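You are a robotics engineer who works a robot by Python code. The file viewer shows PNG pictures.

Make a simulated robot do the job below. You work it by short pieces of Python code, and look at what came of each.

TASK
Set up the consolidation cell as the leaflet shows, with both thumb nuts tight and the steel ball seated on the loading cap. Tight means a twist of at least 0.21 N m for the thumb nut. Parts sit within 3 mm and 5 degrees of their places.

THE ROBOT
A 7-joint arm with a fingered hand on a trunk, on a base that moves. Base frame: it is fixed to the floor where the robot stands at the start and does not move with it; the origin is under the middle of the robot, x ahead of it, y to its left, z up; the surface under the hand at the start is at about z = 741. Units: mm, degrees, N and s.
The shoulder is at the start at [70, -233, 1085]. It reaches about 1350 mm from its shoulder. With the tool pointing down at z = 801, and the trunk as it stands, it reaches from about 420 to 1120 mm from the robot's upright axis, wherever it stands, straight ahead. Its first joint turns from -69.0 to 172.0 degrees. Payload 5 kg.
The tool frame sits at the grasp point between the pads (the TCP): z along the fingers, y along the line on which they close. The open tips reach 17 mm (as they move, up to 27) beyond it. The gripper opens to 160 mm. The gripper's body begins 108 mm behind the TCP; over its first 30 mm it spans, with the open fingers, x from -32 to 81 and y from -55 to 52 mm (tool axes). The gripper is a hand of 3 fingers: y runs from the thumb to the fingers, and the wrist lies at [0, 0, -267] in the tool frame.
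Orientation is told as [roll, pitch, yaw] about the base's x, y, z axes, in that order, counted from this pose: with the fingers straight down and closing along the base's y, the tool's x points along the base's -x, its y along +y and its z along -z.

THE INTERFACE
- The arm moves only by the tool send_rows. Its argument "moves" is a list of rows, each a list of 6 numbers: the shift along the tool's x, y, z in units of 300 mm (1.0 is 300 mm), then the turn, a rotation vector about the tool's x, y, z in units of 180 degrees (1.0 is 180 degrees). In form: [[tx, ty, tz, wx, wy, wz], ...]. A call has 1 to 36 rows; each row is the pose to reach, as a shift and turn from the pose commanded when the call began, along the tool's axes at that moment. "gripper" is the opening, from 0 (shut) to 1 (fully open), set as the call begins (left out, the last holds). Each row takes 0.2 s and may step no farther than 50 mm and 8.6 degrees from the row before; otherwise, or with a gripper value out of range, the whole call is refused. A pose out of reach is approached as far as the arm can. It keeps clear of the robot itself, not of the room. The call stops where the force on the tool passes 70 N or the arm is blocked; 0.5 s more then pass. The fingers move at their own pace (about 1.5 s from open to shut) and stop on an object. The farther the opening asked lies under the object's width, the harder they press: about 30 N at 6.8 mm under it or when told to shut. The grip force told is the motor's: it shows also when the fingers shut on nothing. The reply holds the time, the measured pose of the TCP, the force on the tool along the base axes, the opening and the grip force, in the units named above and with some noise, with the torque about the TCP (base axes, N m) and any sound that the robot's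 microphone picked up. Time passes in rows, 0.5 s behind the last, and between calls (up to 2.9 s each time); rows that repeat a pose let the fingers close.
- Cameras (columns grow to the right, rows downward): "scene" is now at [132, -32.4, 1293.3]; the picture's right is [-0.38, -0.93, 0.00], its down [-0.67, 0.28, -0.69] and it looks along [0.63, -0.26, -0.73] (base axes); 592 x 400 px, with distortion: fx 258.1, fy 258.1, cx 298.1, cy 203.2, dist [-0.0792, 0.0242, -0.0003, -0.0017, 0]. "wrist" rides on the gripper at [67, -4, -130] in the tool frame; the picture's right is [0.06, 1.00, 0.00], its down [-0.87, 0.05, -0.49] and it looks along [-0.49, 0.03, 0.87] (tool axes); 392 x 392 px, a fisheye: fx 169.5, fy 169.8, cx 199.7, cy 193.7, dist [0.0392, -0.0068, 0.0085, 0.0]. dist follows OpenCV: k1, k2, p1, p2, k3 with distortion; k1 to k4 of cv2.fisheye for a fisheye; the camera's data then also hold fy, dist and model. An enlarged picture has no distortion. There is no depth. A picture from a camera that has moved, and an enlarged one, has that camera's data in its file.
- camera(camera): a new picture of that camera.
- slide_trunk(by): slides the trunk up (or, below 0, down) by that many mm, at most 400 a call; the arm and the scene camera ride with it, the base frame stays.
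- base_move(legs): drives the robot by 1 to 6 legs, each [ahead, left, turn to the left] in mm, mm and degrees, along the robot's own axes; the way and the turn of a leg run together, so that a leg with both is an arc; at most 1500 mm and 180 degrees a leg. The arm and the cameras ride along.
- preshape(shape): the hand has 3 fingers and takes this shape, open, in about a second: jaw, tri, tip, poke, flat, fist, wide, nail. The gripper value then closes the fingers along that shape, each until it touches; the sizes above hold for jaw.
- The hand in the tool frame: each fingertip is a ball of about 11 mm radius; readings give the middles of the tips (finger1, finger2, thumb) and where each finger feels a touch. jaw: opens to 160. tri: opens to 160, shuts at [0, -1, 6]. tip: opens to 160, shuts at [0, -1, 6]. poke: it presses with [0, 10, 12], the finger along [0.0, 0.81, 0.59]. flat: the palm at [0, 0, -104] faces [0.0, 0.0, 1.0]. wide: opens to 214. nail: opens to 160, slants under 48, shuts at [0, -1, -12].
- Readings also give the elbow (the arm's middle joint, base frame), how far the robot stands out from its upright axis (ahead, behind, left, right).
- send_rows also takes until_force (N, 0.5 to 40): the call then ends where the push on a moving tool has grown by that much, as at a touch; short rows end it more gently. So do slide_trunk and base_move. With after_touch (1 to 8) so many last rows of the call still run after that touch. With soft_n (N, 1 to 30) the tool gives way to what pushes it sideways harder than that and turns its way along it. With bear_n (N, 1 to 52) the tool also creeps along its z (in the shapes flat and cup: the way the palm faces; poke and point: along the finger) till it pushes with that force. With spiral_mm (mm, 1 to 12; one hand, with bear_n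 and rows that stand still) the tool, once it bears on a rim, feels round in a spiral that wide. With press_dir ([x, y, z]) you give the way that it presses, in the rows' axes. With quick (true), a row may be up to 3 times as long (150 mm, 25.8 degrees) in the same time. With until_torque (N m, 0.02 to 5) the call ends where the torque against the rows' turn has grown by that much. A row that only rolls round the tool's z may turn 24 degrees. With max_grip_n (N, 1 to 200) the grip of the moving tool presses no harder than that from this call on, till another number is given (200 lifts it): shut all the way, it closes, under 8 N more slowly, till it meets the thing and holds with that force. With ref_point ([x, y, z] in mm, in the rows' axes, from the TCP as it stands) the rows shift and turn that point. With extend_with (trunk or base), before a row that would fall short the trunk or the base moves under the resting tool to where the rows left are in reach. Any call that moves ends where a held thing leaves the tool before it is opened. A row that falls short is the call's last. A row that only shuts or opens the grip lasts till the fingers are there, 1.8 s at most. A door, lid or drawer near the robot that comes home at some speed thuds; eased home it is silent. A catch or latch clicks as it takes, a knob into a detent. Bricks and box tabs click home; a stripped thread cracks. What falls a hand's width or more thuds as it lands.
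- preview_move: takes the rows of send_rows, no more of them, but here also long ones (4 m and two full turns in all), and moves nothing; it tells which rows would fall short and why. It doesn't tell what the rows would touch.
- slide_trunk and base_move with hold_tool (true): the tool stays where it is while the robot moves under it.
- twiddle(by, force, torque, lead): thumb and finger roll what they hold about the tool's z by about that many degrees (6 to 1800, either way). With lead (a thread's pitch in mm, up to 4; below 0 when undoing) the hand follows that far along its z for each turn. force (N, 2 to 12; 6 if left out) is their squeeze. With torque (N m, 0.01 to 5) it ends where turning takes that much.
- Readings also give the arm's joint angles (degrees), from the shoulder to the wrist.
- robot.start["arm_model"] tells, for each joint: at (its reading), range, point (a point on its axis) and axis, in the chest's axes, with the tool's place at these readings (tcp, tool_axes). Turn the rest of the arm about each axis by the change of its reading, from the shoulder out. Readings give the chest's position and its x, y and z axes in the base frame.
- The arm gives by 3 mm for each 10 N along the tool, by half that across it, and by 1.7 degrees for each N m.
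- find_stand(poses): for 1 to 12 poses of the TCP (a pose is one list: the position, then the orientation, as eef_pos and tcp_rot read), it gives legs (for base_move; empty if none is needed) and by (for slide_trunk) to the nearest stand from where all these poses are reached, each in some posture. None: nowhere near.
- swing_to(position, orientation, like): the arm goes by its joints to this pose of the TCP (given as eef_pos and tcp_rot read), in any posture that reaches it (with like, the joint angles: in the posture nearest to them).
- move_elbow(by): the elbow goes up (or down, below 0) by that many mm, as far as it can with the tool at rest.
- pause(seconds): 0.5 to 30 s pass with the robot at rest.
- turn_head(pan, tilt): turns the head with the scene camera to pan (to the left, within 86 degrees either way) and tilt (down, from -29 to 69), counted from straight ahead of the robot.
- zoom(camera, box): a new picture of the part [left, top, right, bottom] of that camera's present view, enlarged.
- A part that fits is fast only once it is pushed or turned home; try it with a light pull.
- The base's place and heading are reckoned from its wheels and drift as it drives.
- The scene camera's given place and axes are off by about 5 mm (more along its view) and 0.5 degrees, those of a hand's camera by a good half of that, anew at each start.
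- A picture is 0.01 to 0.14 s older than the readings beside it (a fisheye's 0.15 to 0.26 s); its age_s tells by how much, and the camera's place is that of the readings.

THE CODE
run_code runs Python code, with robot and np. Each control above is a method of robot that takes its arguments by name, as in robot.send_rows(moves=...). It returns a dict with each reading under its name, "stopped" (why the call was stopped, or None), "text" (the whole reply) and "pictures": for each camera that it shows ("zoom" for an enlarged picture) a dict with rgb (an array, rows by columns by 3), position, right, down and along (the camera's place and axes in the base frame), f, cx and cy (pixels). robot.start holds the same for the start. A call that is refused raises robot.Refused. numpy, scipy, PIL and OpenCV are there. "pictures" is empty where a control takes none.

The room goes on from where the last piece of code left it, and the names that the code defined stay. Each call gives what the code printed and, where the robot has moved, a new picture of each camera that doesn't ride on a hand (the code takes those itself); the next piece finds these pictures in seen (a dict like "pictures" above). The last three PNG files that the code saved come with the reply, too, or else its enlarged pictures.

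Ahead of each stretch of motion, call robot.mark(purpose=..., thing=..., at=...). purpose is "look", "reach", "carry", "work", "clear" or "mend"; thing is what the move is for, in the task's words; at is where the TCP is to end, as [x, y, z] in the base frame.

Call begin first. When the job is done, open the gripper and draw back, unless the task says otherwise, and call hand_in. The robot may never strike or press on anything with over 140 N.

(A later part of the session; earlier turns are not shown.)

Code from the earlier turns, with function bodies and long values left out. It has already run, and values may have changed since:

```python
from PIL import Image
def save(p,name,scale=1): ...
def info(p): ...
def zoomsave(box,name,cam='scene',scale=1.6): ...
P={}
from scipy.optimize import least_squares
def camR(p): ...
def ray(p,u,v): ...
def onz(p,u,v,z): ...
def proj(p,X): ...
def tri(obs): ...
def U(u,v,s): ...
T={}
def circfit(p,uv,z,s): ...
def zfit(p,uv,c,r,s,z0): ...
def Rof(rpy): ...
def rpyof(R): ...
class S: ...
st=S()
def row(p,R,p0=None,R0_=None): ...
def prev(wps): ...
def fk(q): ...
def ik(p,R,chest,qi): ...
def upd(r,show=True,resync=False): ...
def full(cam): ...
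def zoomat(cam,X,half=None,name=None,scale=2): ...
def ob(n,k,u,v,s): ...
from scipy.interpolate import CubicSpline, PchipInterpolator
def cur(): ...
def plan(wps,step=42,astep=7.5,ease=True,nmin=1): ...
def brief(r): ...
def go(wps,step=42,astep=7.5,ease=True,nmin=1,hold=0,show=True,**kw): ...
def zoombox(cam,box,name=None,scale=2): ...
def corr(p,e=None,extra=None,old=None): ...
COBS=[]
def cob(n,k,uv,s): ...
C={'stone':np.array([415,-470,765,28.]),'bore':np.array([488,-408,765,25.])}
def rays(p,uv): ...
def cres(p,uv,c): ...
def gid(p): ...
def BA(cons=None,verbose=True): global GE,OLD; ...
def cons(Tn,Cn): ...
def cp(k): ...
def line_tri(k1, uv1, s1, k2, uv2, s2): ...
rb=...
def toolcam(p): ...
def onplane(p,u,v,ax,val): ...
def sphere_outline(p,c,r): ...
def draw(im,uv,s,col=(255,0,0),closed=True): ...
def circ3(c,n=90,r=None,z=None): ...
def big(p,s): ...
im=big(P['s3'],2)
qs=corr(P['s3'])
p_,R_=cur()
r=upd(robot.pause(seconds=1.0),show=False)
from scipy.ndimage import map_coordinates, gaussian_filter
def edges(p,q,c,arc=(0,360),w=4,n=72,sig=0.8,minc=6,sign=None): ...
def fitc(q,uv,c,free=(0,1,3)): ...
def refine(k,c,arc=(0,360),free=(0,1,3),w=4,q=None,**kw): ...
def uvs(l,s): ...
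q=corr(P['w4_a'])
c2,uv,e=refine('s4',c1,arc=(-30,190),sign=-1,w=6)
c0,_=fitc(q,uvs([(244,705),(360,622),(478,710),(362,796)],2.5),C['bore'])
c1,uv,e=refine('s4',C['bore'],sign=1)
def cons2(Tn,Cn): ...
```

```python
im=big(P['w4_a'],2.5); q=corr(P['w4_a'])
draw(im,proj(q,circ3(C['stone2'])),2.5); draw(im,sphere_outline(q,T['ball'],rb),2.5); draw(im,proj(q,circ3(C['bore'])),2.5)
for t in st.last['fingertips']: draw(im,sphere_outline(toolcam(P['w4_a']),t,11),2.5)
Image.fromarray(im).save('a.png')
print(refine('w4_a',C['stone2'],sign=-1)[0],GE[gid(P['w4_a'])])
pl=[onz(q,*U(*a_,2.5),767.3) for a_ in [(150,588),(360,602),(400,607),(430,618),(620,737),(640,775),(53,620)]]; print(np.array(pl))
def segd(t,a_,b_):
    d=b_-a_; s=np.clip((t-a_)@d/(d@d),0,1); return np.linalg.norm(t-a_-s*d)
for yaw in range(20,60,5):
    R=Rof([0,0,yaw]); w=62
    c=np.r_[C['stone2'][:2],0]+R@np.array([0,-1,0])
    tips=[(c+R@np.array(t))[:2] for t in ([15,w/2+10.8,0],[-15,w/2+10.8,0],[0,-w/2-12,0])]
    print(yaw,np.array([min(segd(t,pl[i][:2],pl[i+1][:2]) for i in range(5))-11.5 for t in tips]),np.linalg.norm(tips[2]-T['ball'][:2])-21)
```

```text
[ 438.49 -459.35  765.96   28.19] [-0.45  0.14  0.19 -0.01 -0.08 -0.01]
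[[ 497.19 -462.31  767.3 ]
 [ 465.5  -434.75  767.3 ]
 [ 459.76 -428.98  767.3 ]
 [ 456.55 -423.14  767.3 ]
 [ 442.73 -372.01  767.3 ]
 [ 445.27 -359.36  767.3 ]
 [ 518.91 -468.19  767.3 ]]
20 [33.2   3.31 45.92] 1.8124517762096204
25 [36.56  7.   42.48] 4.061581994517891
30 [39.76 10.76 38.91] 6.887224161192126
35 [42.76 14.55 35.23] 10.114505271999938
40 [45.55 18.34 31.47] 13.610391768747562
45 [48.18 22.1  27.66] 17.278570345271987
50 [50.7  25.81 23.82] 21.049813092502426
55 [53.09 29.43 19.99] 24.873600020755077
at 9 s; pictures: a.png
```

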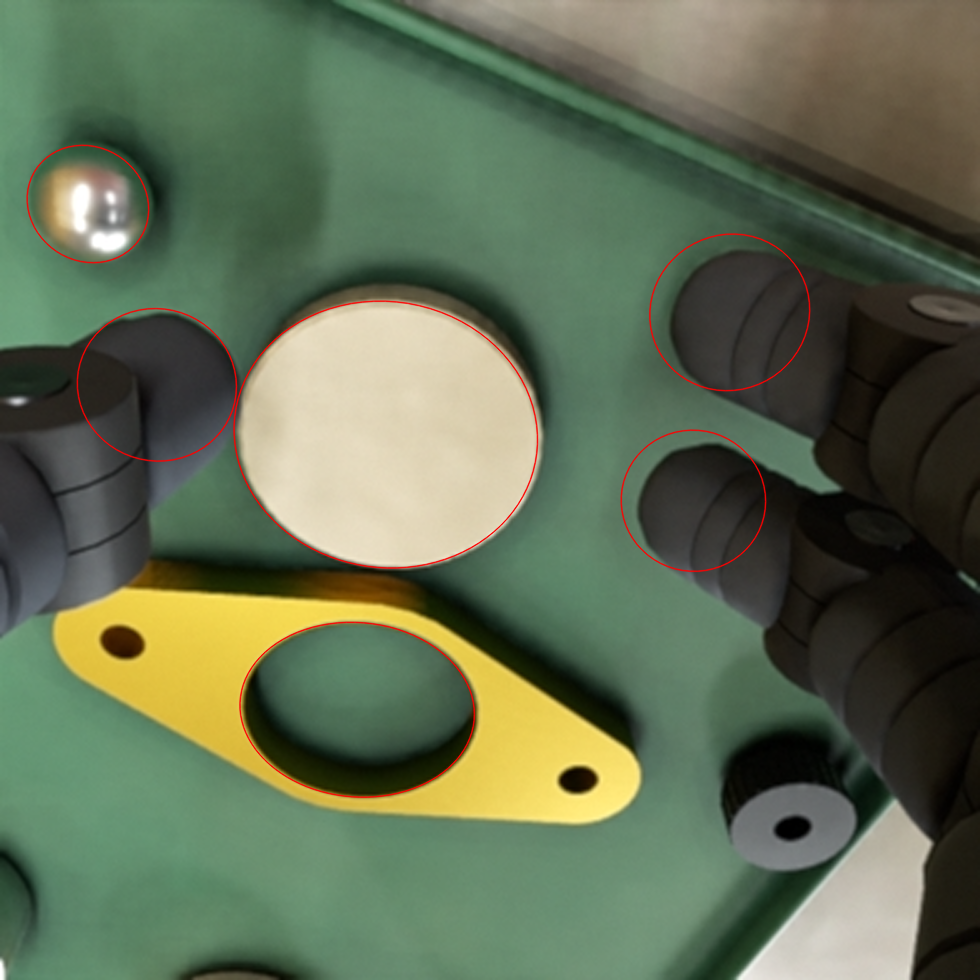

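```python
yaw=47; R=Rof([0,0,yaw]); c=np.r_[438.8,-459.5,0]+R@np.array([0,-1,0])
robot.mark(purpose='reach',thing='porous stone',at=[c[0],c[1],775])
r=go([(c+[0,0,795],yaw),(c+[0,0,782],yaw)],step=14,gripper=65/160)
r=go([(c+[0,0,766],yaw)],step=2,ease=False,until_force=2.5)
print(r['text'])
P['w5_a']=zoombox('wrist',[125,125,275,275],'a.png',2.5)
```

```text
5 rows
{'stopped': None, 'time_s': 10.8, 'eef_pos': [438.5, -457.7, 781.2], 'tcp_rot': [0.1, -0.1, 47.0], 'contact_force': [-0.7, -0.2, -0.1], 'moment': [-0.04, -0.02, 0.0], 'width': 64.7, 'grasp_force': 0.0, 'fingertips': [[14.6, 42.7, 7.1], [-14.7, 42.9, 6.5], [0.6, -44.4, 5.1]], "joints allow a turn about the tool's z of": [160.0, -180.0]}
  q [124.6, 43.6, -127.8, 127.6, -65.6, 11.6, 8.2] chest [-21.4, -1.2, 1086.5]
8 rows
{'stopped': "stopped in row 7: the force on the tool changed by as much as was asked; the commanded pose now lies on the row's line, as far along as the tool got", 'time_s': 12.7, 'eef_pos': [438.7, -459.5, 772.6], 'tcp_rot': [0.3, -0.1, 47.0], 'contact_force': [0.0, -0.3, 1.3], 'moment': [0.05, 0.06, 0.0], 'width': 64.8, 'grasp_force': 0.1, 'fingertips': [[15.1, 42.9, 5.8], [-15.4, 43.1, 5.7], [0.6, -44.4, 5.1]], 'touch': [[16.0, 43.2, 19.3], [-13.8, 42.6, 19.8], None], "joints allow a turn about the tool's z of": [160.0, -180.0], 'stopped in row 7': "the force on the tool changed by as much as was asked; the commanded pose now lies on the row's line, as far along as the tool got"}
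  q [123.6, 43.6, -128.0, 127.4, -65.3, 10.8, 7.9] chest [-21.5, -1.1, 1086.5]
time_s: 12.7
eef_pos: [438.7, -459.5, 772.6]
tcp_rot: [0.3, -0.1, 47.0]
contact_force: [0.0, -0.3, 1.3]
moment: [0.05, 0.06, 0.0]
width: 64.8
grasp_force: 0.1
shape: jaw
fingertips: [[15.1, 42.9, 5.8], [-15.4, 43.1, 5.7], [0.6, -44.4, 5.1]]
touch: [[16.0, 43.2, 19.3], [-13.8, 42.6, 19.8], -]
joint angles: [123.6, 43.6, -128.0, 127.4, -65.3, 10.8, 7.9]
elbow: [142.8, -720.2, 1303.2]
joints allow a turn about the tool's z of: [160.0, -180.0]
trunk travel left (down, up): [-476.0, 464.0]
robot x, y, heading: [-23.9, 0.6, -23.3]
stands out: [697.0, 280.0, 280.0, 701.0]
chest position: [-21.5, -1.1, 1086.5]
chest axes: [[0.9188, -0.3947, -0.0038], [0.3947, 0.9188, 0.0041], [0.0019, -0.0053, 1.0]]
head pan, tilt: [2.9, 46.5]
stopped in row 7: the force on the tool changed by as much as was asked; the commanded pose now lies on the row's line, as far along as the tool got
at 13 s; pictures: scene, a.png
```

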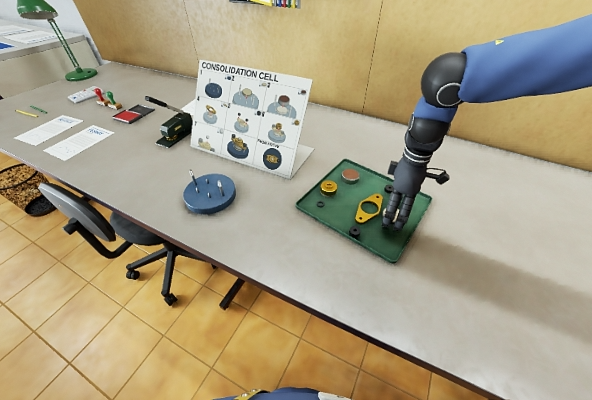

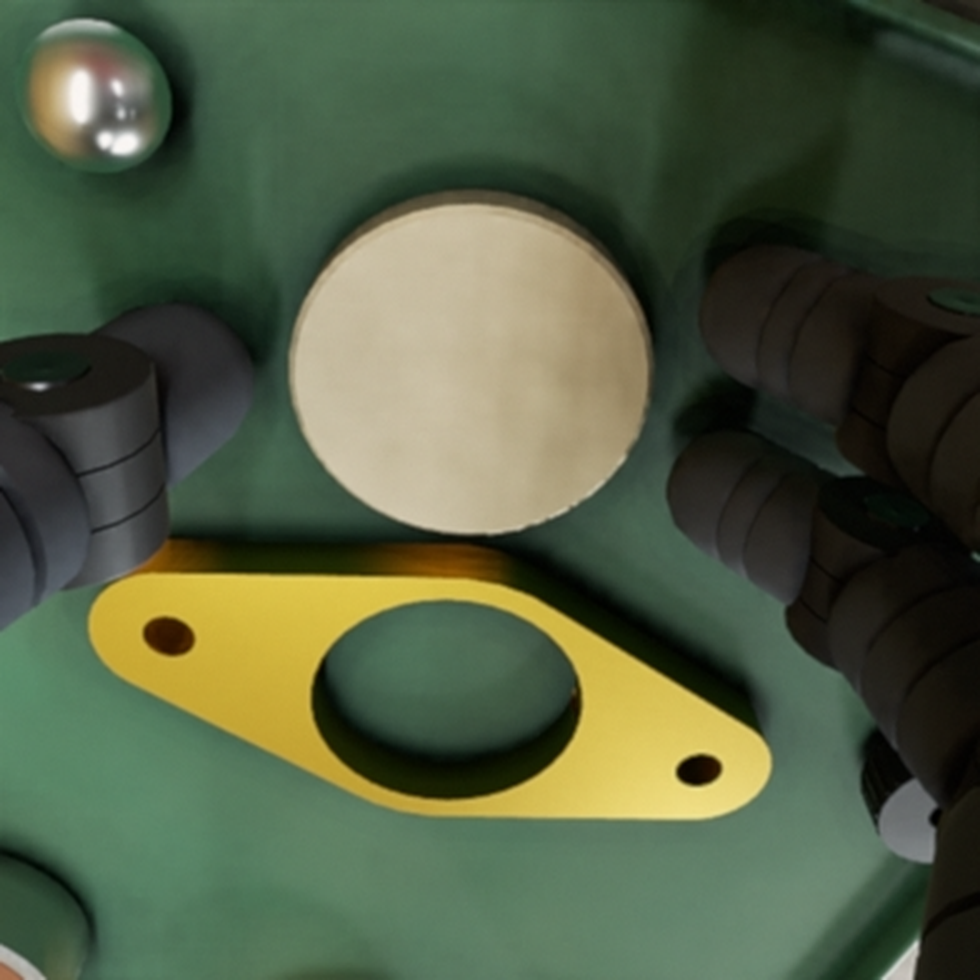

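```python
def rows_(rows,show=True,**kw):
    r=robot.send_rows(moves=[[float(a) for a in x] for x in rows],**kw); upd(r,show=False)
    if show: brief(r)
    return r
r=rows_([[0,0,0,0,0,0]],gripper=0.0,max_grip_n=8)
P['w6_a']=zoombox('wrist',[140,130,260,250],'a.png',2.5)
```

```text
{'stopped': None, 'time_s': 14.0, 'eef_pos': [439.6, -458.8, 772.1], 'tcp_rot': [0.0, -0.1, 47.1], 'contact_force': [0.4, 0.2, 1.6], 'mean force': [-0.22, 0.14, 1.67], 'moment': [-0.02, 0.02, -0.03], 'width': 47.4, 'grasp_force': 5.1, 'fingertips': [[15.1, 34.9, 5.7], [-15.0, 34.3, 5.8], [-0.3, -35.1, 4.8]], 'touch': [[13.3, 26.8, 9.1], [-10.9, 26.8, 9.8], [0.9, -25.6, 9.9]], "joints allow a turn about the tool's z of": [160.0, -180.0]}
  q [123.6, 43.6, -128.0, 127.4, -65.3, 10.7, 7.9] chest [-21.5, -1.1, 1086.5]
at 14 s; pictures: scene, a.png
```

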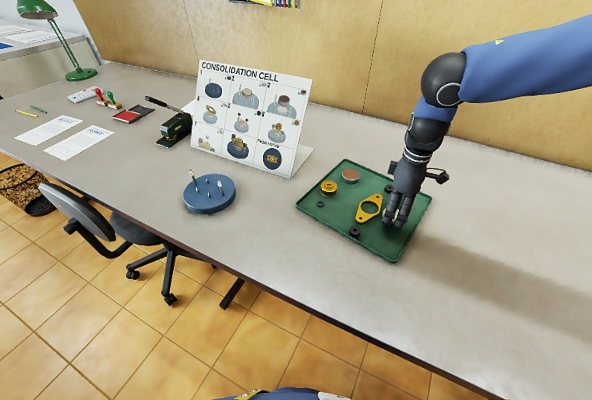

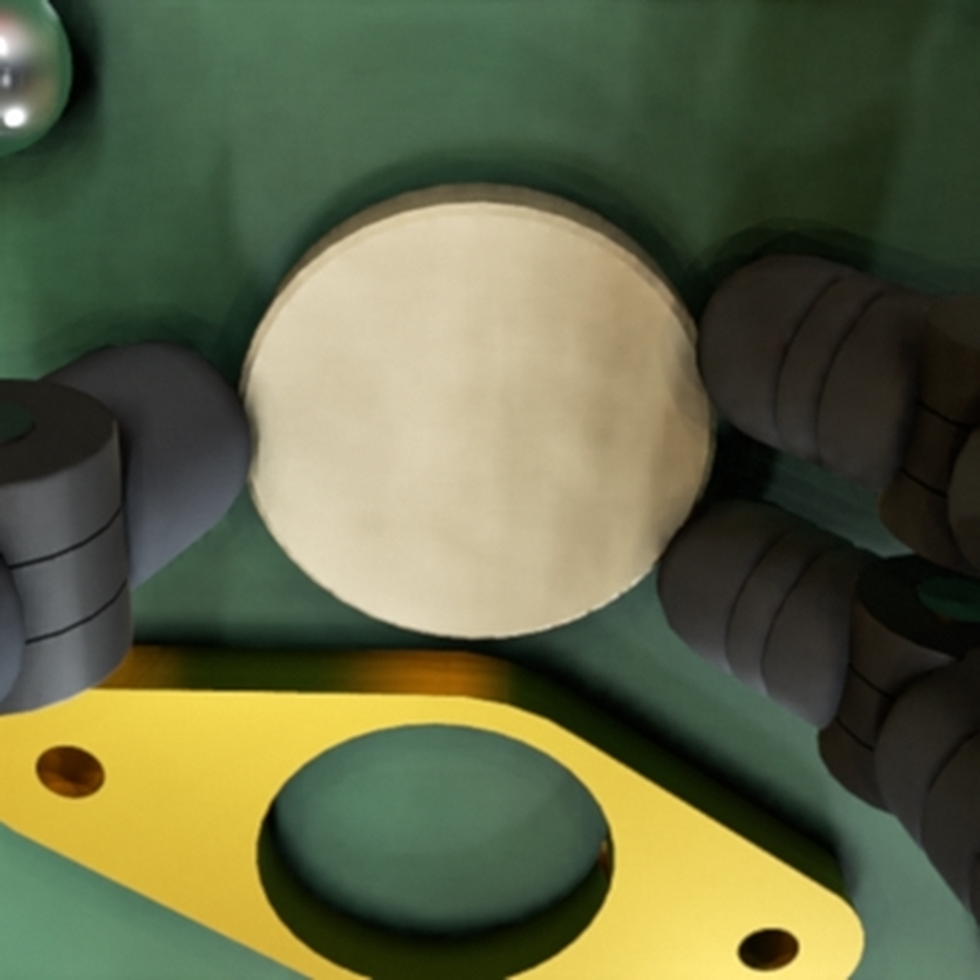

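```python
robot.mark(purpose='carry',thing='porous stone',at=[701,2,795])
p_,R_=cur()
r=go([(p_+[0,0,24],47)],step=8)
P['w7_a']=zoombox('wrist',[140,130,260,250],'a.png',2.5)
P['s7']=zoombox('scene',[350,170,440,235],'b.png',2)
```

```text
5 rows
{'stopped': 'stopped in row 4: the held thing left the tool; the commanded pose is now the measured one', 'time_s': 15.2, 'eef_pos': [438.7, -458.9, 783.5], 'tcp_rot': [0.0, -0.1, 47.1], 'contact_force': [0.7, 0.5, -1.4], 'moment': [0.02, -0.02, 0.0], 'width': 29.4, 'grasp_force': 0.1, 'fingertips': [[15.4, 26.7, 5.2], [-15.4, 25.9, 5.9], [0.3, -25.4, 5.2]], "joints allow a turn about the tool's z of": [160.0, -180.0], 'stopped in row 4': 'the held thing left the tool; the commanded pose is now the measured one'}
  q [124.3, 43.9, -127.3, 127.6, -66.1, 11.7, 8.0] chest [-21.3, -1.3, 1086.5]
at 16 s; pictures: scene, a.png, b.png
```

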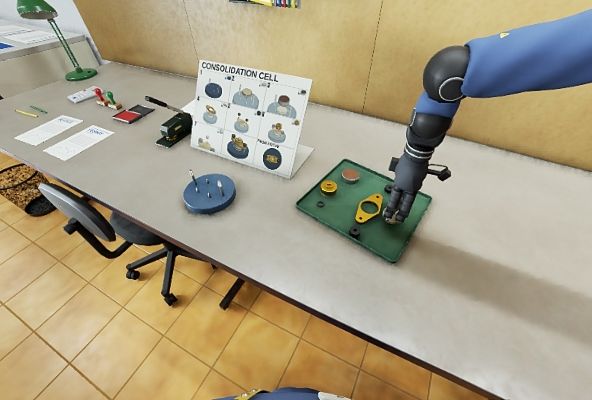

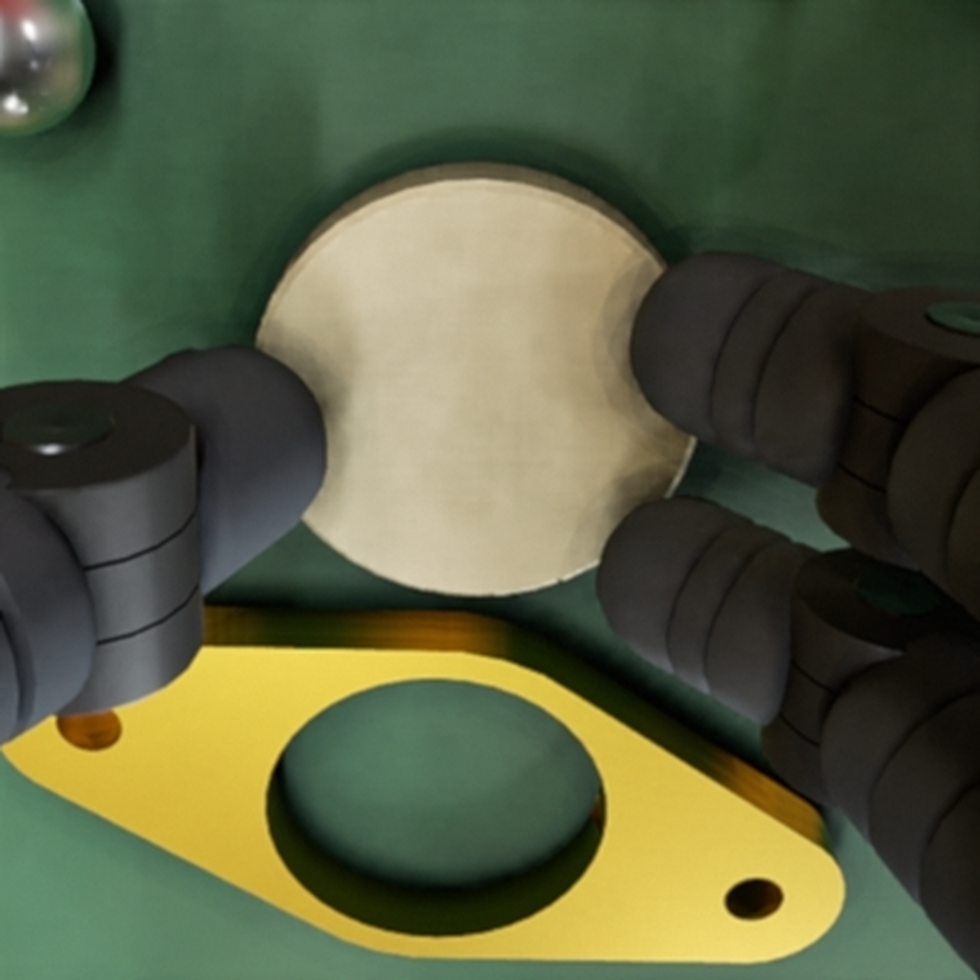

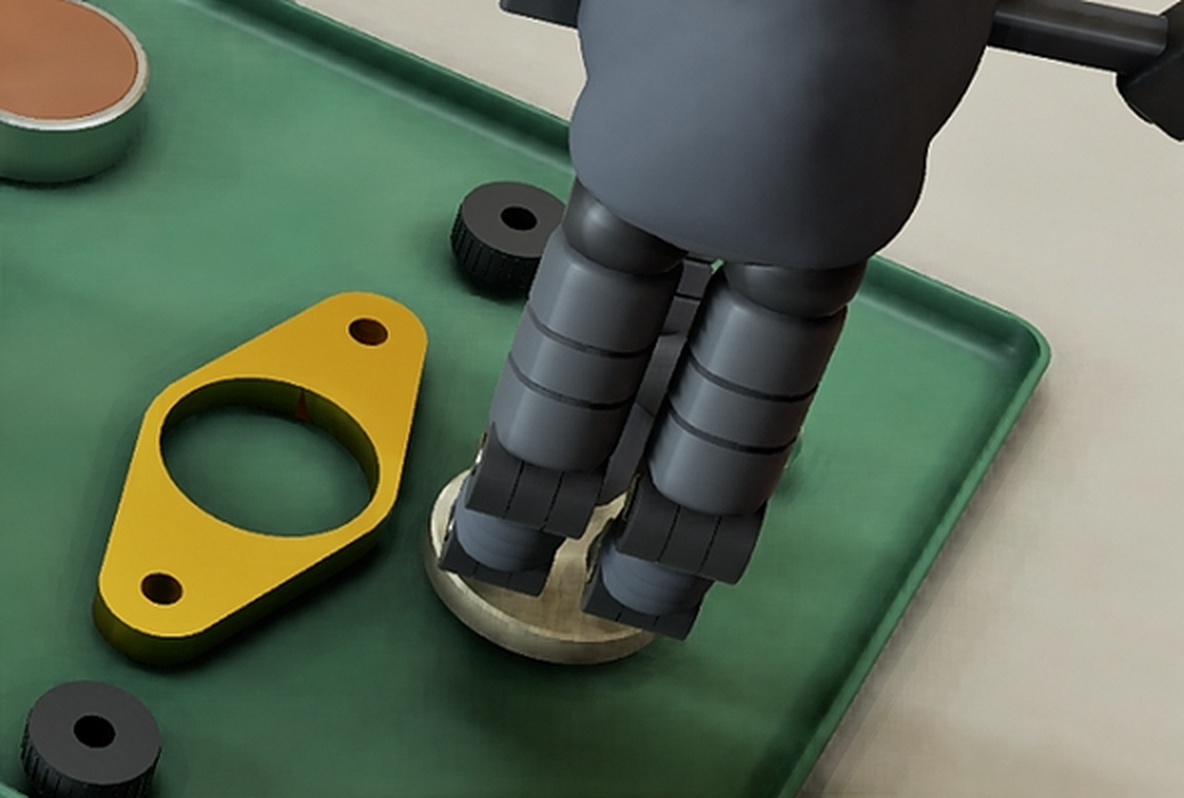

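```python
robot.mark(purpose='mend',thing='porous stone',at=[439,-459,810])
p_,R_=cur()
r=go([([439.2,-459,808],47)],step=20,gripper=60/160)
r=upd(robot.preshape(shape='nail'),show=False); brief(r)
```

```text
2 rows
{'stopped': None, 'time_s': 17.0, 'eef_pos': [438.4, -459.0, 809.1], 'tcp_rot': [0.0, -0.2, 47.1], 'contact_force': [-0.8, -1.1, 0.0], 'moment': [0.01, 0.02, 0.0], 'width': 59.0, 'grasp_force': 0.1, 'fingertips': [[14.4, 39.9, 7.2], [-15.0, 40.4, 6.6], [0.4, -42.2, 4.9]], "joints allow a turn about the tool's z of": [160.0, -180.0]}
  q [126.3, 44.3, -126.0, 127.7, -67.6, 14.1, 8.0] chest [-21.6, -1.0, 1086.5]
{'stopped': None, 'time_s': 17.9, 'eef_pos': [438.1, -459.0, 808.8], 'tcp_rot': [0.0, -0.1, 47.1], 'contact_force': [-0.3, 0.0, -0.3], 'moment': [-0.02, -0.01, 0.02], 'width': 152.8, 'grasp_force': 0.1, 'fingertips': [[15.7, 89.0, 7.7], [-15.2, 89.4, 7.3], [0.0, -88.5, 7.3]]}
  q [126.2, 44.2, -126.0, 127.7, -67.6, 14.2, 8.0] chest [-21.5, -1.1, 1086.5]
at 18 s; pictures: scene
```

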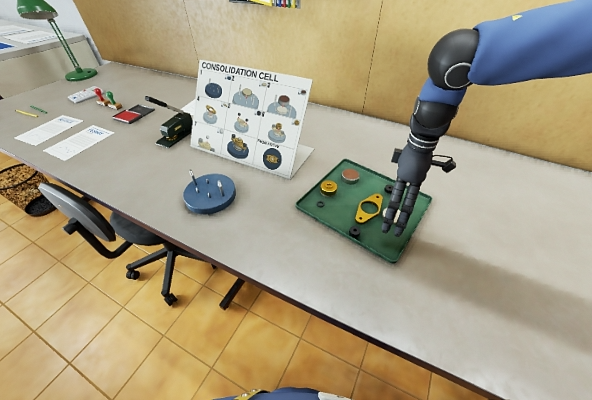

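```python
P['w8_a']=zoombox('wrist',[140,125,260,245])
c1,uv,e=refine('w8_a',C['stone2'],sign=-1,w=8); print(c1,len(uv),e.std())
yaw=47; R=Rof([0,0,yaw]); c=np.r_[c1[:2],0]+R@np.array([0,-1,0])
robot.mark(purpose='mend',thing='porous stone',at=[c[0],c[1],775])
r=go([(c+[0,0,796],yaw)],step=2,ease=False,gripper=57/160)
P['w9_a']=zoombox('wrist',[110,110,290,290],'a.png',2.5)
P['s9']=zoombox('scene',[350,170,440,235],'b.png',2)
```

```text
[ 438.82 -458.25  765.96   28.08] 72 0.11943315304619873
7 rows
{'stopped': None, 'time_s': 19.9, 'eef_pos': [441.9, -459.4, 795.7], 'tcp_rot': [0.0, -0.1, 47.1], 'contact_force': [-0.1, -0.4, -0.4], 'moment': [0.03, 0.03, 0.02], 'width': 60.7, 'grasp_force': 0.0, 'fingertips': [[14.8, 38.7, -4.9], [-14.9, 39.5, -4.3], [-0.2, -43.7, -0.8]], "joints allow a turn about the tool's z of": [160.0, -180.0]}
  q [125.3, 43.8, -127.0, 127.4, -66.5, 12.8, 7.9] chest [-20.6, -0.7, 1085.6]
at 20 s; pictures: scene, a.png, b.png
```

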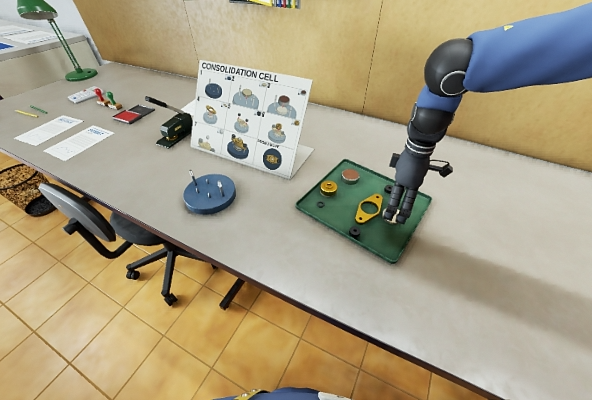

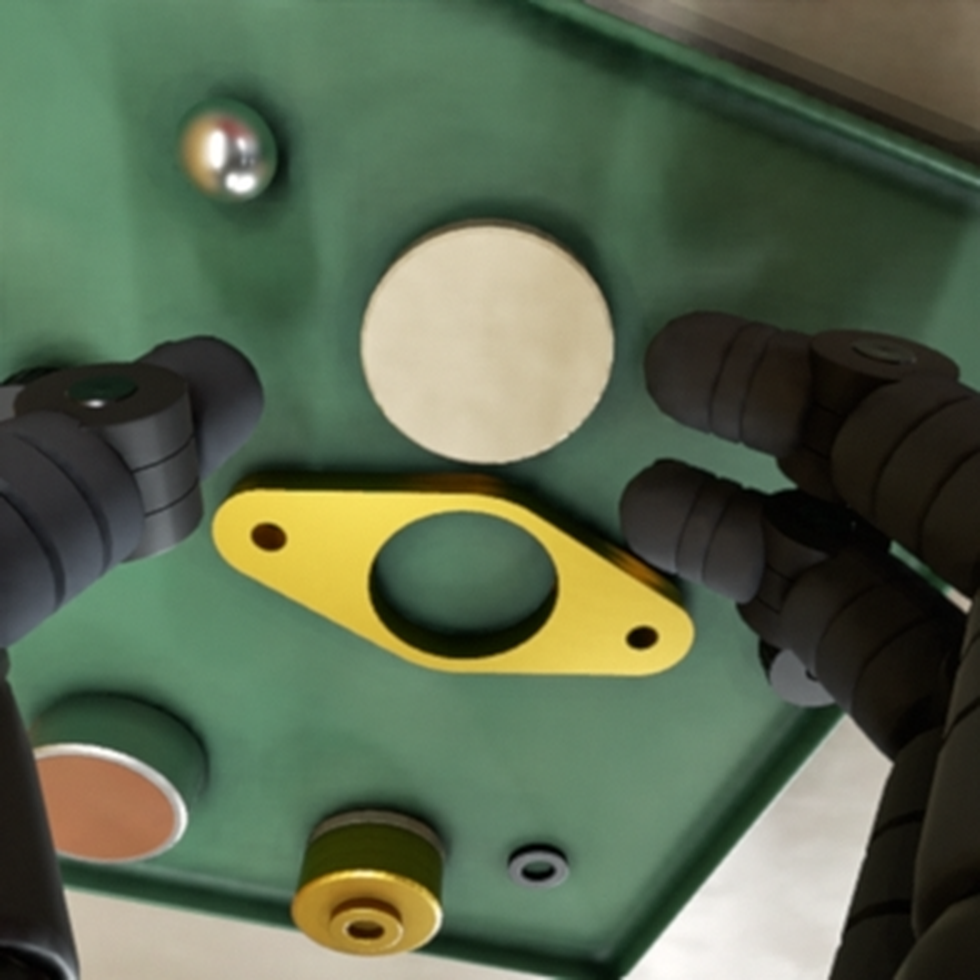

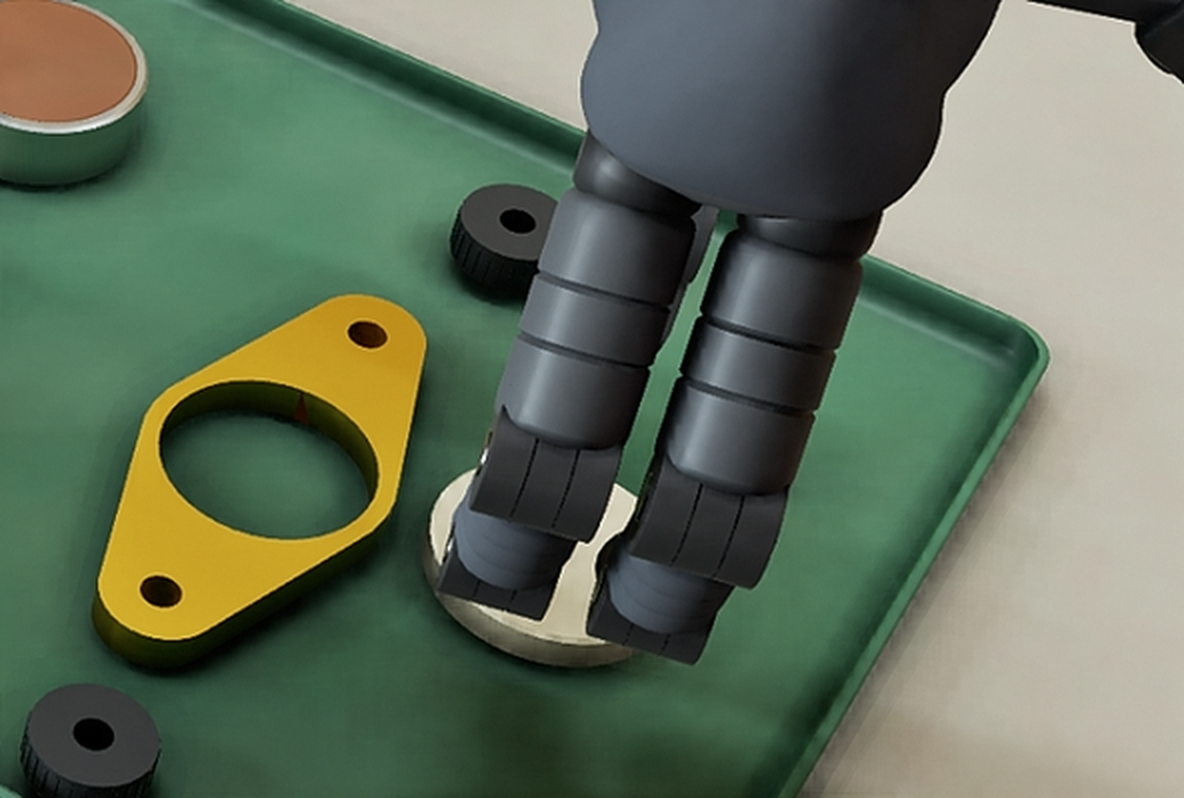

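```python
r=upd(robot.pause(seconds=0.5),show=False); brief(r)
P['w10_a']=zoombox('wrist',[90,140,190,240],'a.png',2.5)
P['w10_b']=zoombox('wrist',[215,140,315,240],'b.png',2.5)
P['w10']=full('wrist'); P['w10'].update(cam='wrist',tcp=P['w10_a']['tcp'],Rt=P['w10_a']['Rt']); save(P['w10'],'c.png',2.5)
```

```text
{'stopped': None, 'time_s': 20.4, 'eef_pos': [441.9, -459.3, 795.8], 'tcp_rot': [0.0, -0.1, 47.1], 'contact_force': [-0.1, -0.2, -0.1], 'mean force': [0.12, -0.27, -0.21], 'moment': [0.04, -0.02, -0.01], 'width': 58.2, 'grasp_force': 0.2, 'fingertips': [[14.8, 37.5, -4.6], [-15.6, 37.0, -4.6], [0.0, -40.2, -3.5]]}
  q [125.3, 43.8, -126.9, 127.4, -66.5, 12.8, 7.9] chest [-20.7, -0.7, 1085.6]
at 20 s; pictures: scene, a.png, b.png, c.png
```

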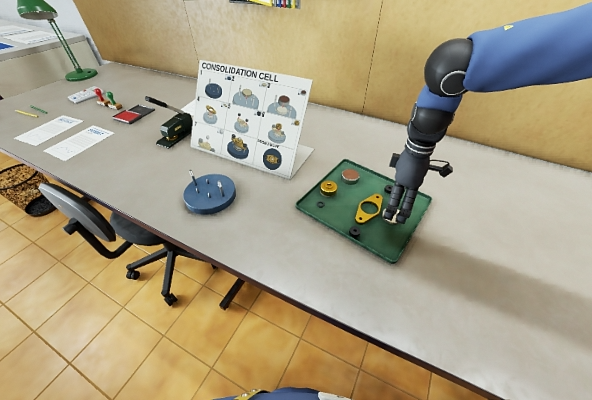

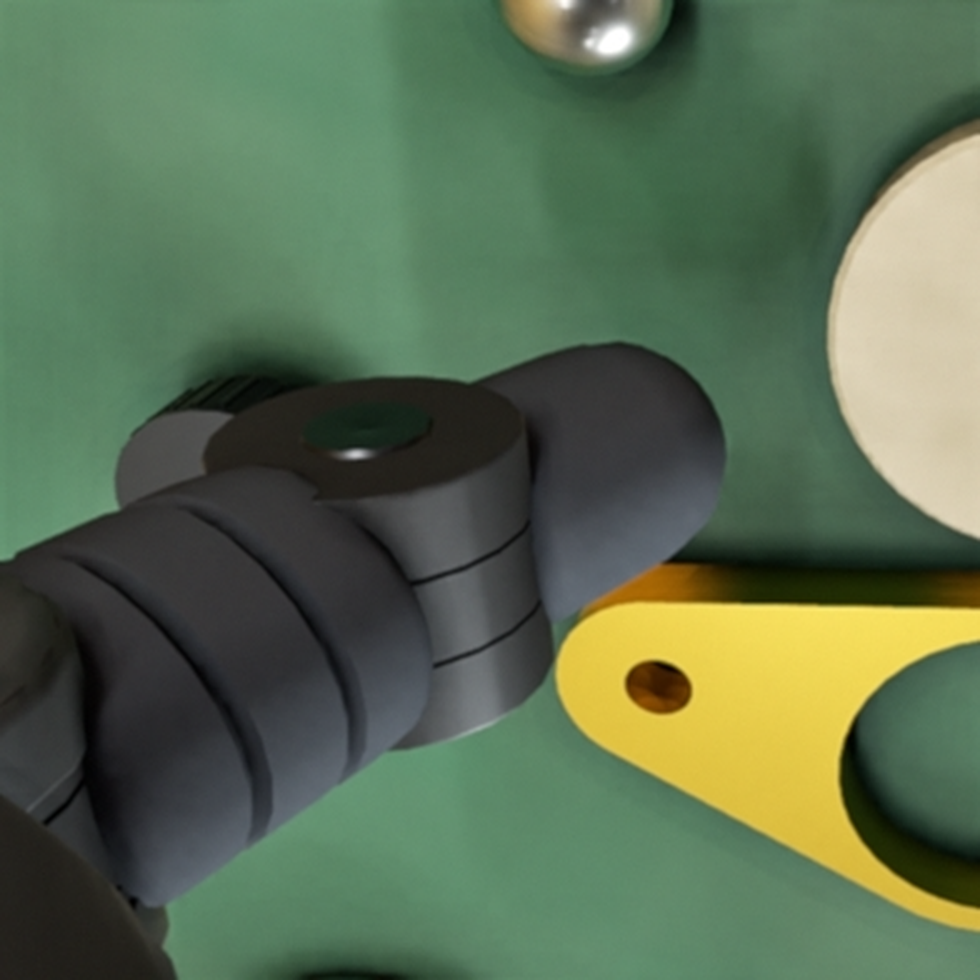

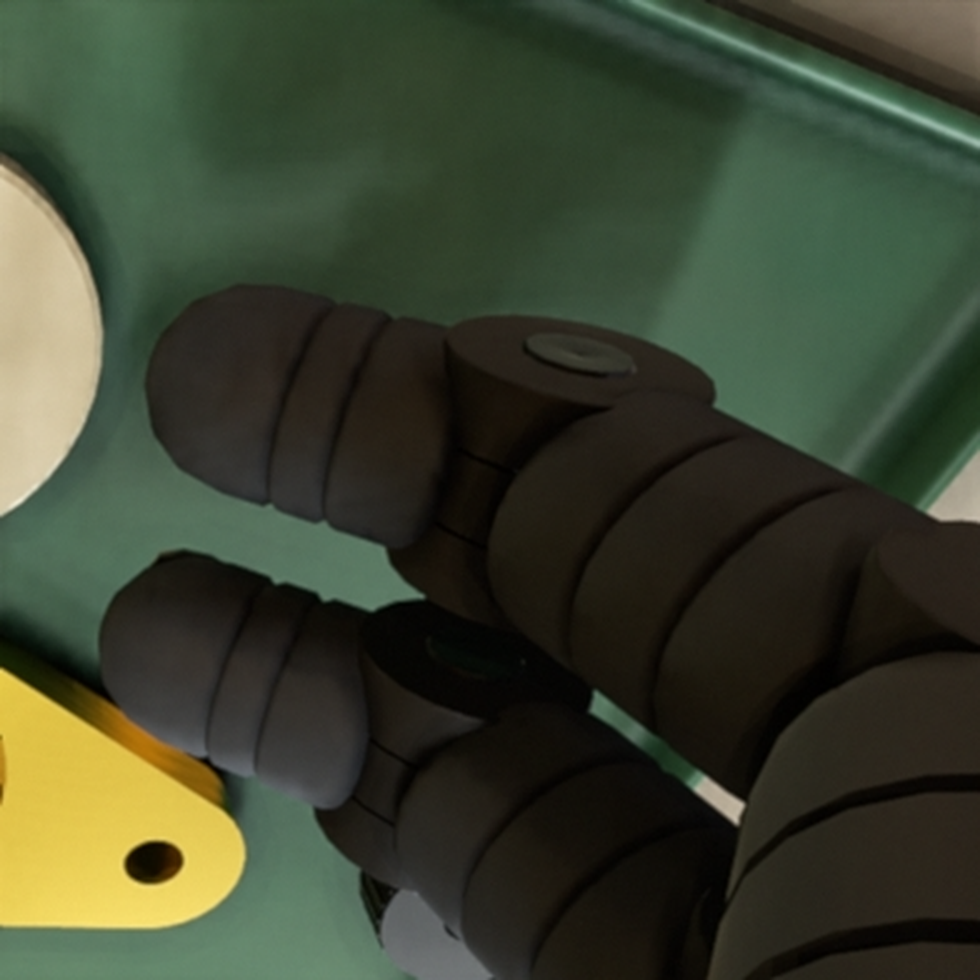

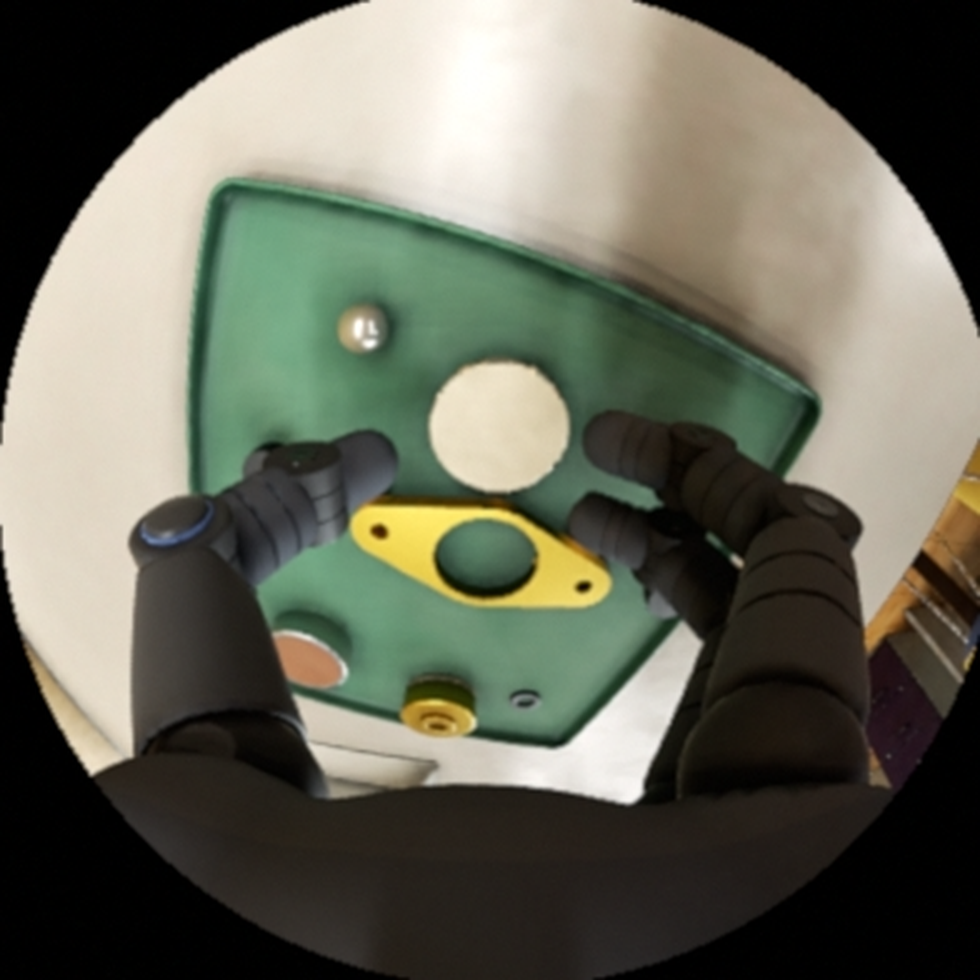

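```python
def toolfit(k,c0,arc=(0,360),free=(0,1,2),w=8,**kw):
    q=toolcam(P[k]); return refine(k,c0,arc=arc,free=free,w=w,q=q,**kw)
q=toolcam(P['w6_a']); c0,_=fitc(q,uvs([(300,268),(480,201),(660,280),(480,638),(320,580),(630,585)],2.5),[0,0,9,28.1],(0,1,2))
print(c0); c6,uv,e=toolfit('w6_a',c0,arc=[(-55,55),(125,235)],w=3,sign=-1); print('gripped stone in tool',c6,len(uv),e.std())
P['w10_c']=zoombox('wrist',[150,120,250,220])
p_,R_=cur(); c0=np.r_[R_.T@(c1[:3]-p_),28.1]; c10,uv,e=toolfit('w10_c',c0,sign=-1); print('now',c10,len(uv),e.std(), p_+R_@c10[:3])
print(P['w6_a']['tcp']+P['w6_a']['Rt']@c6[:3])
```

```text
[-0.1  -0.48  5.33 28.1 ]
gripped stone in tool [-0.23 -0.25  5.37 28.1 ] 43 0.2136424697103267
now [ 1.72  3.09 29.86 28.1 ] 72 0.12955979999002562 [ 438.5  -458.42  765.93]
[ 439.94 -458.8   766.73]
at 20 s; pictures: 094_zoom.png
```

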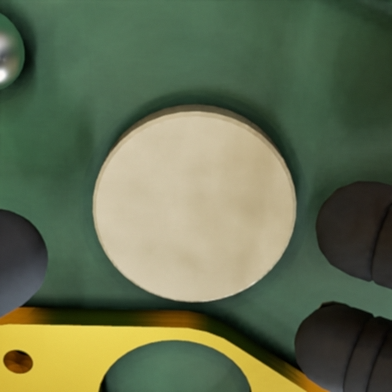

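```python
st.cmd=np.array([440.65,-458.93,795.2,0,0,47.])
def plan(wps,step=42,astep=7.5,ease=True,nmin=1):
    p0=st.cmd[:3]; Rm=Rof(st.cmd[3:])
    Q=np.array([st.cmd]+[np.r_[p,(0,0,y) if np.isscalar(y) else y] for p,y in wps],float)
    d=[max(np.linalg.norm(b[:3]-a[:3])/step,np.linalg.norm(b[3:]-a[3:])/astep,1e-3) for a,b in zip(Q,Q[1:])]
    s=np.r_[0,np.cumsum(d)]; f=PchipInterpolator(s,Q)
    ss=np.linspace(0,s[-1],600); D=f(ss); dd=np.diff(D,axis=0)
    c=np.r_[0,np.cumsum(np.maximum(np.linalg.norm(dd[:,:3],axis=1)/step,np.linalg.norm(dd[:,3:],axis=1)/astep)+1e-9)]
    L=c[-1]
    if ease and L>1.5:
        n=max(int(np.ceil(L+1.2)),nmin); w=np.ones(n); w[0]=.5; w[-1]=.35
        if n>4: w[-2]=.75
        while (w/w.sum()*L).max()>1.05: w=np.insert(w,1,1.)
    else:
        n=max(int(np.ceil(L)),nmin); w=np.ones(n)
    out=f(np.interp(np.cumsum(w)/w.sum()*L,c,ss))
    return [row(q[:3],Rof(q[3:]),p0,Rm) for q in out],out
def go(wps,step=42,astep=7.5,ease=True,nmin=1,hold=0,show=True,**kw):
    rows,out=plan(wps,step,astep,ease,nmin)
    rows=rows+[rows[-1]]*hold
    r=robot.send_rows(moves=[[float(a) for a in x] for x in rows],**kw); upd(r,show=False)
    m=np.r_[r['eef_pos'],r['tcp_rot']]
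    if r['stopped']:
        if 'measured one' in r['stopped']: st.cmd=m
        else:
            path=np.vstack([st.cmd,out]); fine=np.array([np.interp(np.linspace(0,len(path)-1,2000),np.arange(len(path)),path[:,i]) for i in range(6)]).T
            st.cmd=fine[np.argmin(np.linalg.norm(fine[:,:3]-m[:3],axis=1))]
    else:
        st.cmd=out[-1].copy()
        if 'bear_n' in kw: st.cmd[2]=m[2]
    if show: print(len(rows),'rows; cmd',st.cmd,'err',m-st.cmd); brief(r)
    return r
r=go([([437.2,-457.7,774],47)],step=12,hold=1)
P['w11']=zoombox('wrist',[140,125,260,245])
p_,R_=cur(); c0=np.r_[R_.T@(c1[:3]-p_),28.1]; c11,uv,e=toolfit('w11',c0,arc=[(-55,55),(125,235)],sign=-1); print('now',c11,len(uv),e.std(), p_+R_@c11[:3])
```

```text
4 rows; cmd [ 437.2 -457.7  774.     0.     0.    47. ] err [ 0.8 -0.3 -0.8  0.  -0.1  0.1]
{'stopped': None, 'time_s': 21.4, 'eef_pos': [438.0, -458.0, 773.2], 'tcp_rot': [0.0, -0.1, 47.1], 'contact_force': [-0.2, -0.2, 0.4], 'moment': [-0.01, -0.01, -0.01], 'width': 57.2, 'grasp_force': 0.1, 'fingertips': [[14.8, 39.1, -4.4], [-14.6, 39.0, -5.7], [-0.3, -40.3, -6.2]], "joints allow a turn about the tool's z of": [160.0, -180.0]}
  q [123.2, 43.8, -127.3, 127.7, -65.8, 10.5, 8.2] chest [-20.6, -0.8, 1085.7]
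now [ 0.52 -1.18  8.86 28.1 ] 44 0.18649303707351586 [ 438.53 -459.17  764.34]
at 21 s; pictures: scene, 096_zoom.png
```

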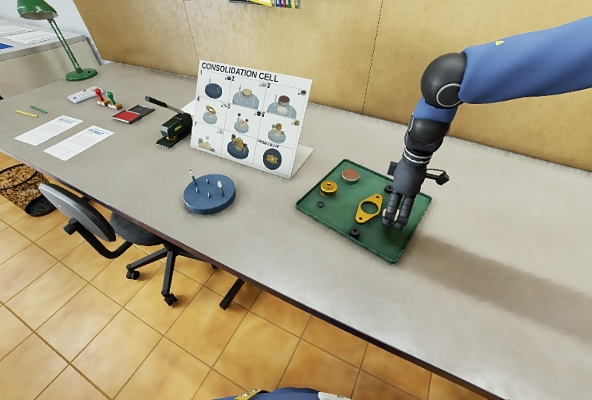

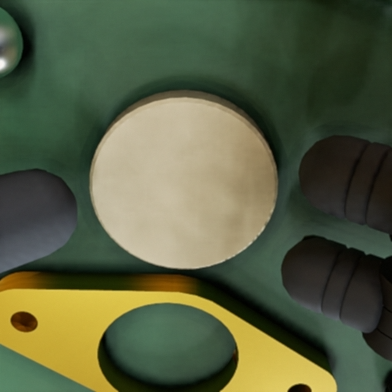

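```python
r=go([([437.2,-457.7,755],47)],step=2,ease=False,until_force=4)
P['w12']=zoombox('wrist',[130,130,270,270],'a.png',2.5)
```

```text
10 rows; cmd [ 437.2 -457.7  760.3    0.     0.    47. ] err [ 0.7 -0.8 -0.  -0.2 -0.1  0. ]
{'stopped': "stopped in row 9: the force on the tool changed by as much as was asked; the commanded pose now lies on the row's line, as far along as the tool got", 'time_s': 23.8, 'eef_pos': [437.9, -458.5, 760.3], 'tcp_rot': [-0.2, -0.1, 47.0], 'contact_force': [0.2, -0.3, 3.3], 'moment': [-0.07, -0.09, -0.05], 'width': 56.4, 'grasp_force': 0.1, 'fingertips': [[14.8, 39.1, -4.4], [-14.6, 39.0, -5.7], [-0.5, -38.9, -6.2]], 'touch': [None, None, [0.8, -38.2, 7.1]], "joints allow a turn about the tool's z of": [160.0, -180.0], 'stopped in row 9': "the force on the tool changed by as much as was asked; the commanded pose now lies on the row's line, as far along as the tool got"}
  q [122.0, 43.9, -127.4, 127.7, -65.5, 9.0, 8.1] chest [-20.7, -0.6, 1085.6]
at 24 s; pictures: scene, a.png
```

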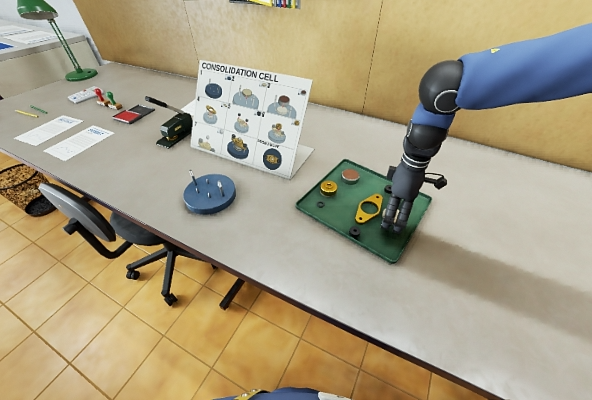

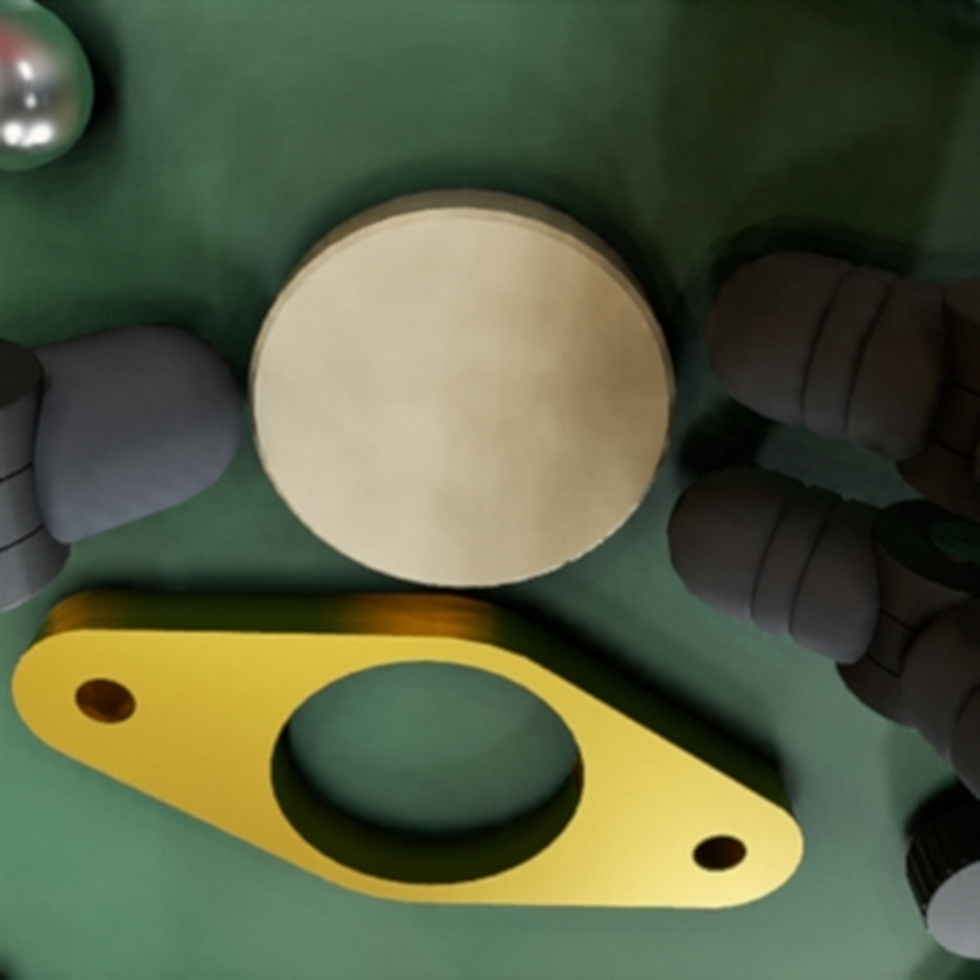

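```python
r=go([(st.cmd[:3],47)],ease=False,hold=4,gripper=0.0,max_grip_n=5,bear_n=4)
print(r['text'][-400:])
P['w13']=zoombox('wrist',[130,130,270,270],'a.png',2.5)
```

```text
5 rows; cmd [ 437.2 -457.7  758.4    0.     0.    47. ] err [ 0.5 -0.4  0.   0.  -0.1  0. ]
{'stopped': None, 'time_s': 26.1, 'eef_pos': [437.7, -458.1, 758.4], 'tcp_rot': [0.0, -0.1, 47.0], 'contact_force': [0.8, 0.1, 3.2], 'mean force': [0.75, -0.5, 2.79], 'moment': [-0.02, 0.03, -0.01], 'width': 44.1, 'grasp_force': 4.9, 'fingertips': [[14.2, 31.1, -10.8], [-15.0, 30.6, -11.7], [-0.1, -37.2, -12.1]], 'touch': [[8.7, 24.6, -0.7], [-9.1, 25.0, -0.8], [1.9, -29.2, -2.3]], "joints allow a turn about the tool's z of": [160.0, -180.0]}
  q [121.7, 43.9, -127.4, 127.6, -65.4, 9.0, 8.0] chest [-20.8, -0.6, 1085.7]
, 127.6, -65.4, 9.0, 8.0]
elbow: [149.6, -724.0, 1291.5]
joints allow a turn about the tool's z of: [160.0, -180.0]
trunk travel left (down, up): [-477.0, 463.0]
robot x, y, heading: [-23.9, 0.6, -23.3]
stands out: [699.0, 280.0, 280.0, 703.0]
chest position: [-20.8, -0.6, 1085.7]
chest axes: [[0.9188, -0.3948, -0.0038], [0.3948, 0.9188, 0.0041], [0.0018, -0.0053, 1.0]]
head pan, tilt: [2.9, 46.5]
at 26 s; pictures: scene, a.png
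```

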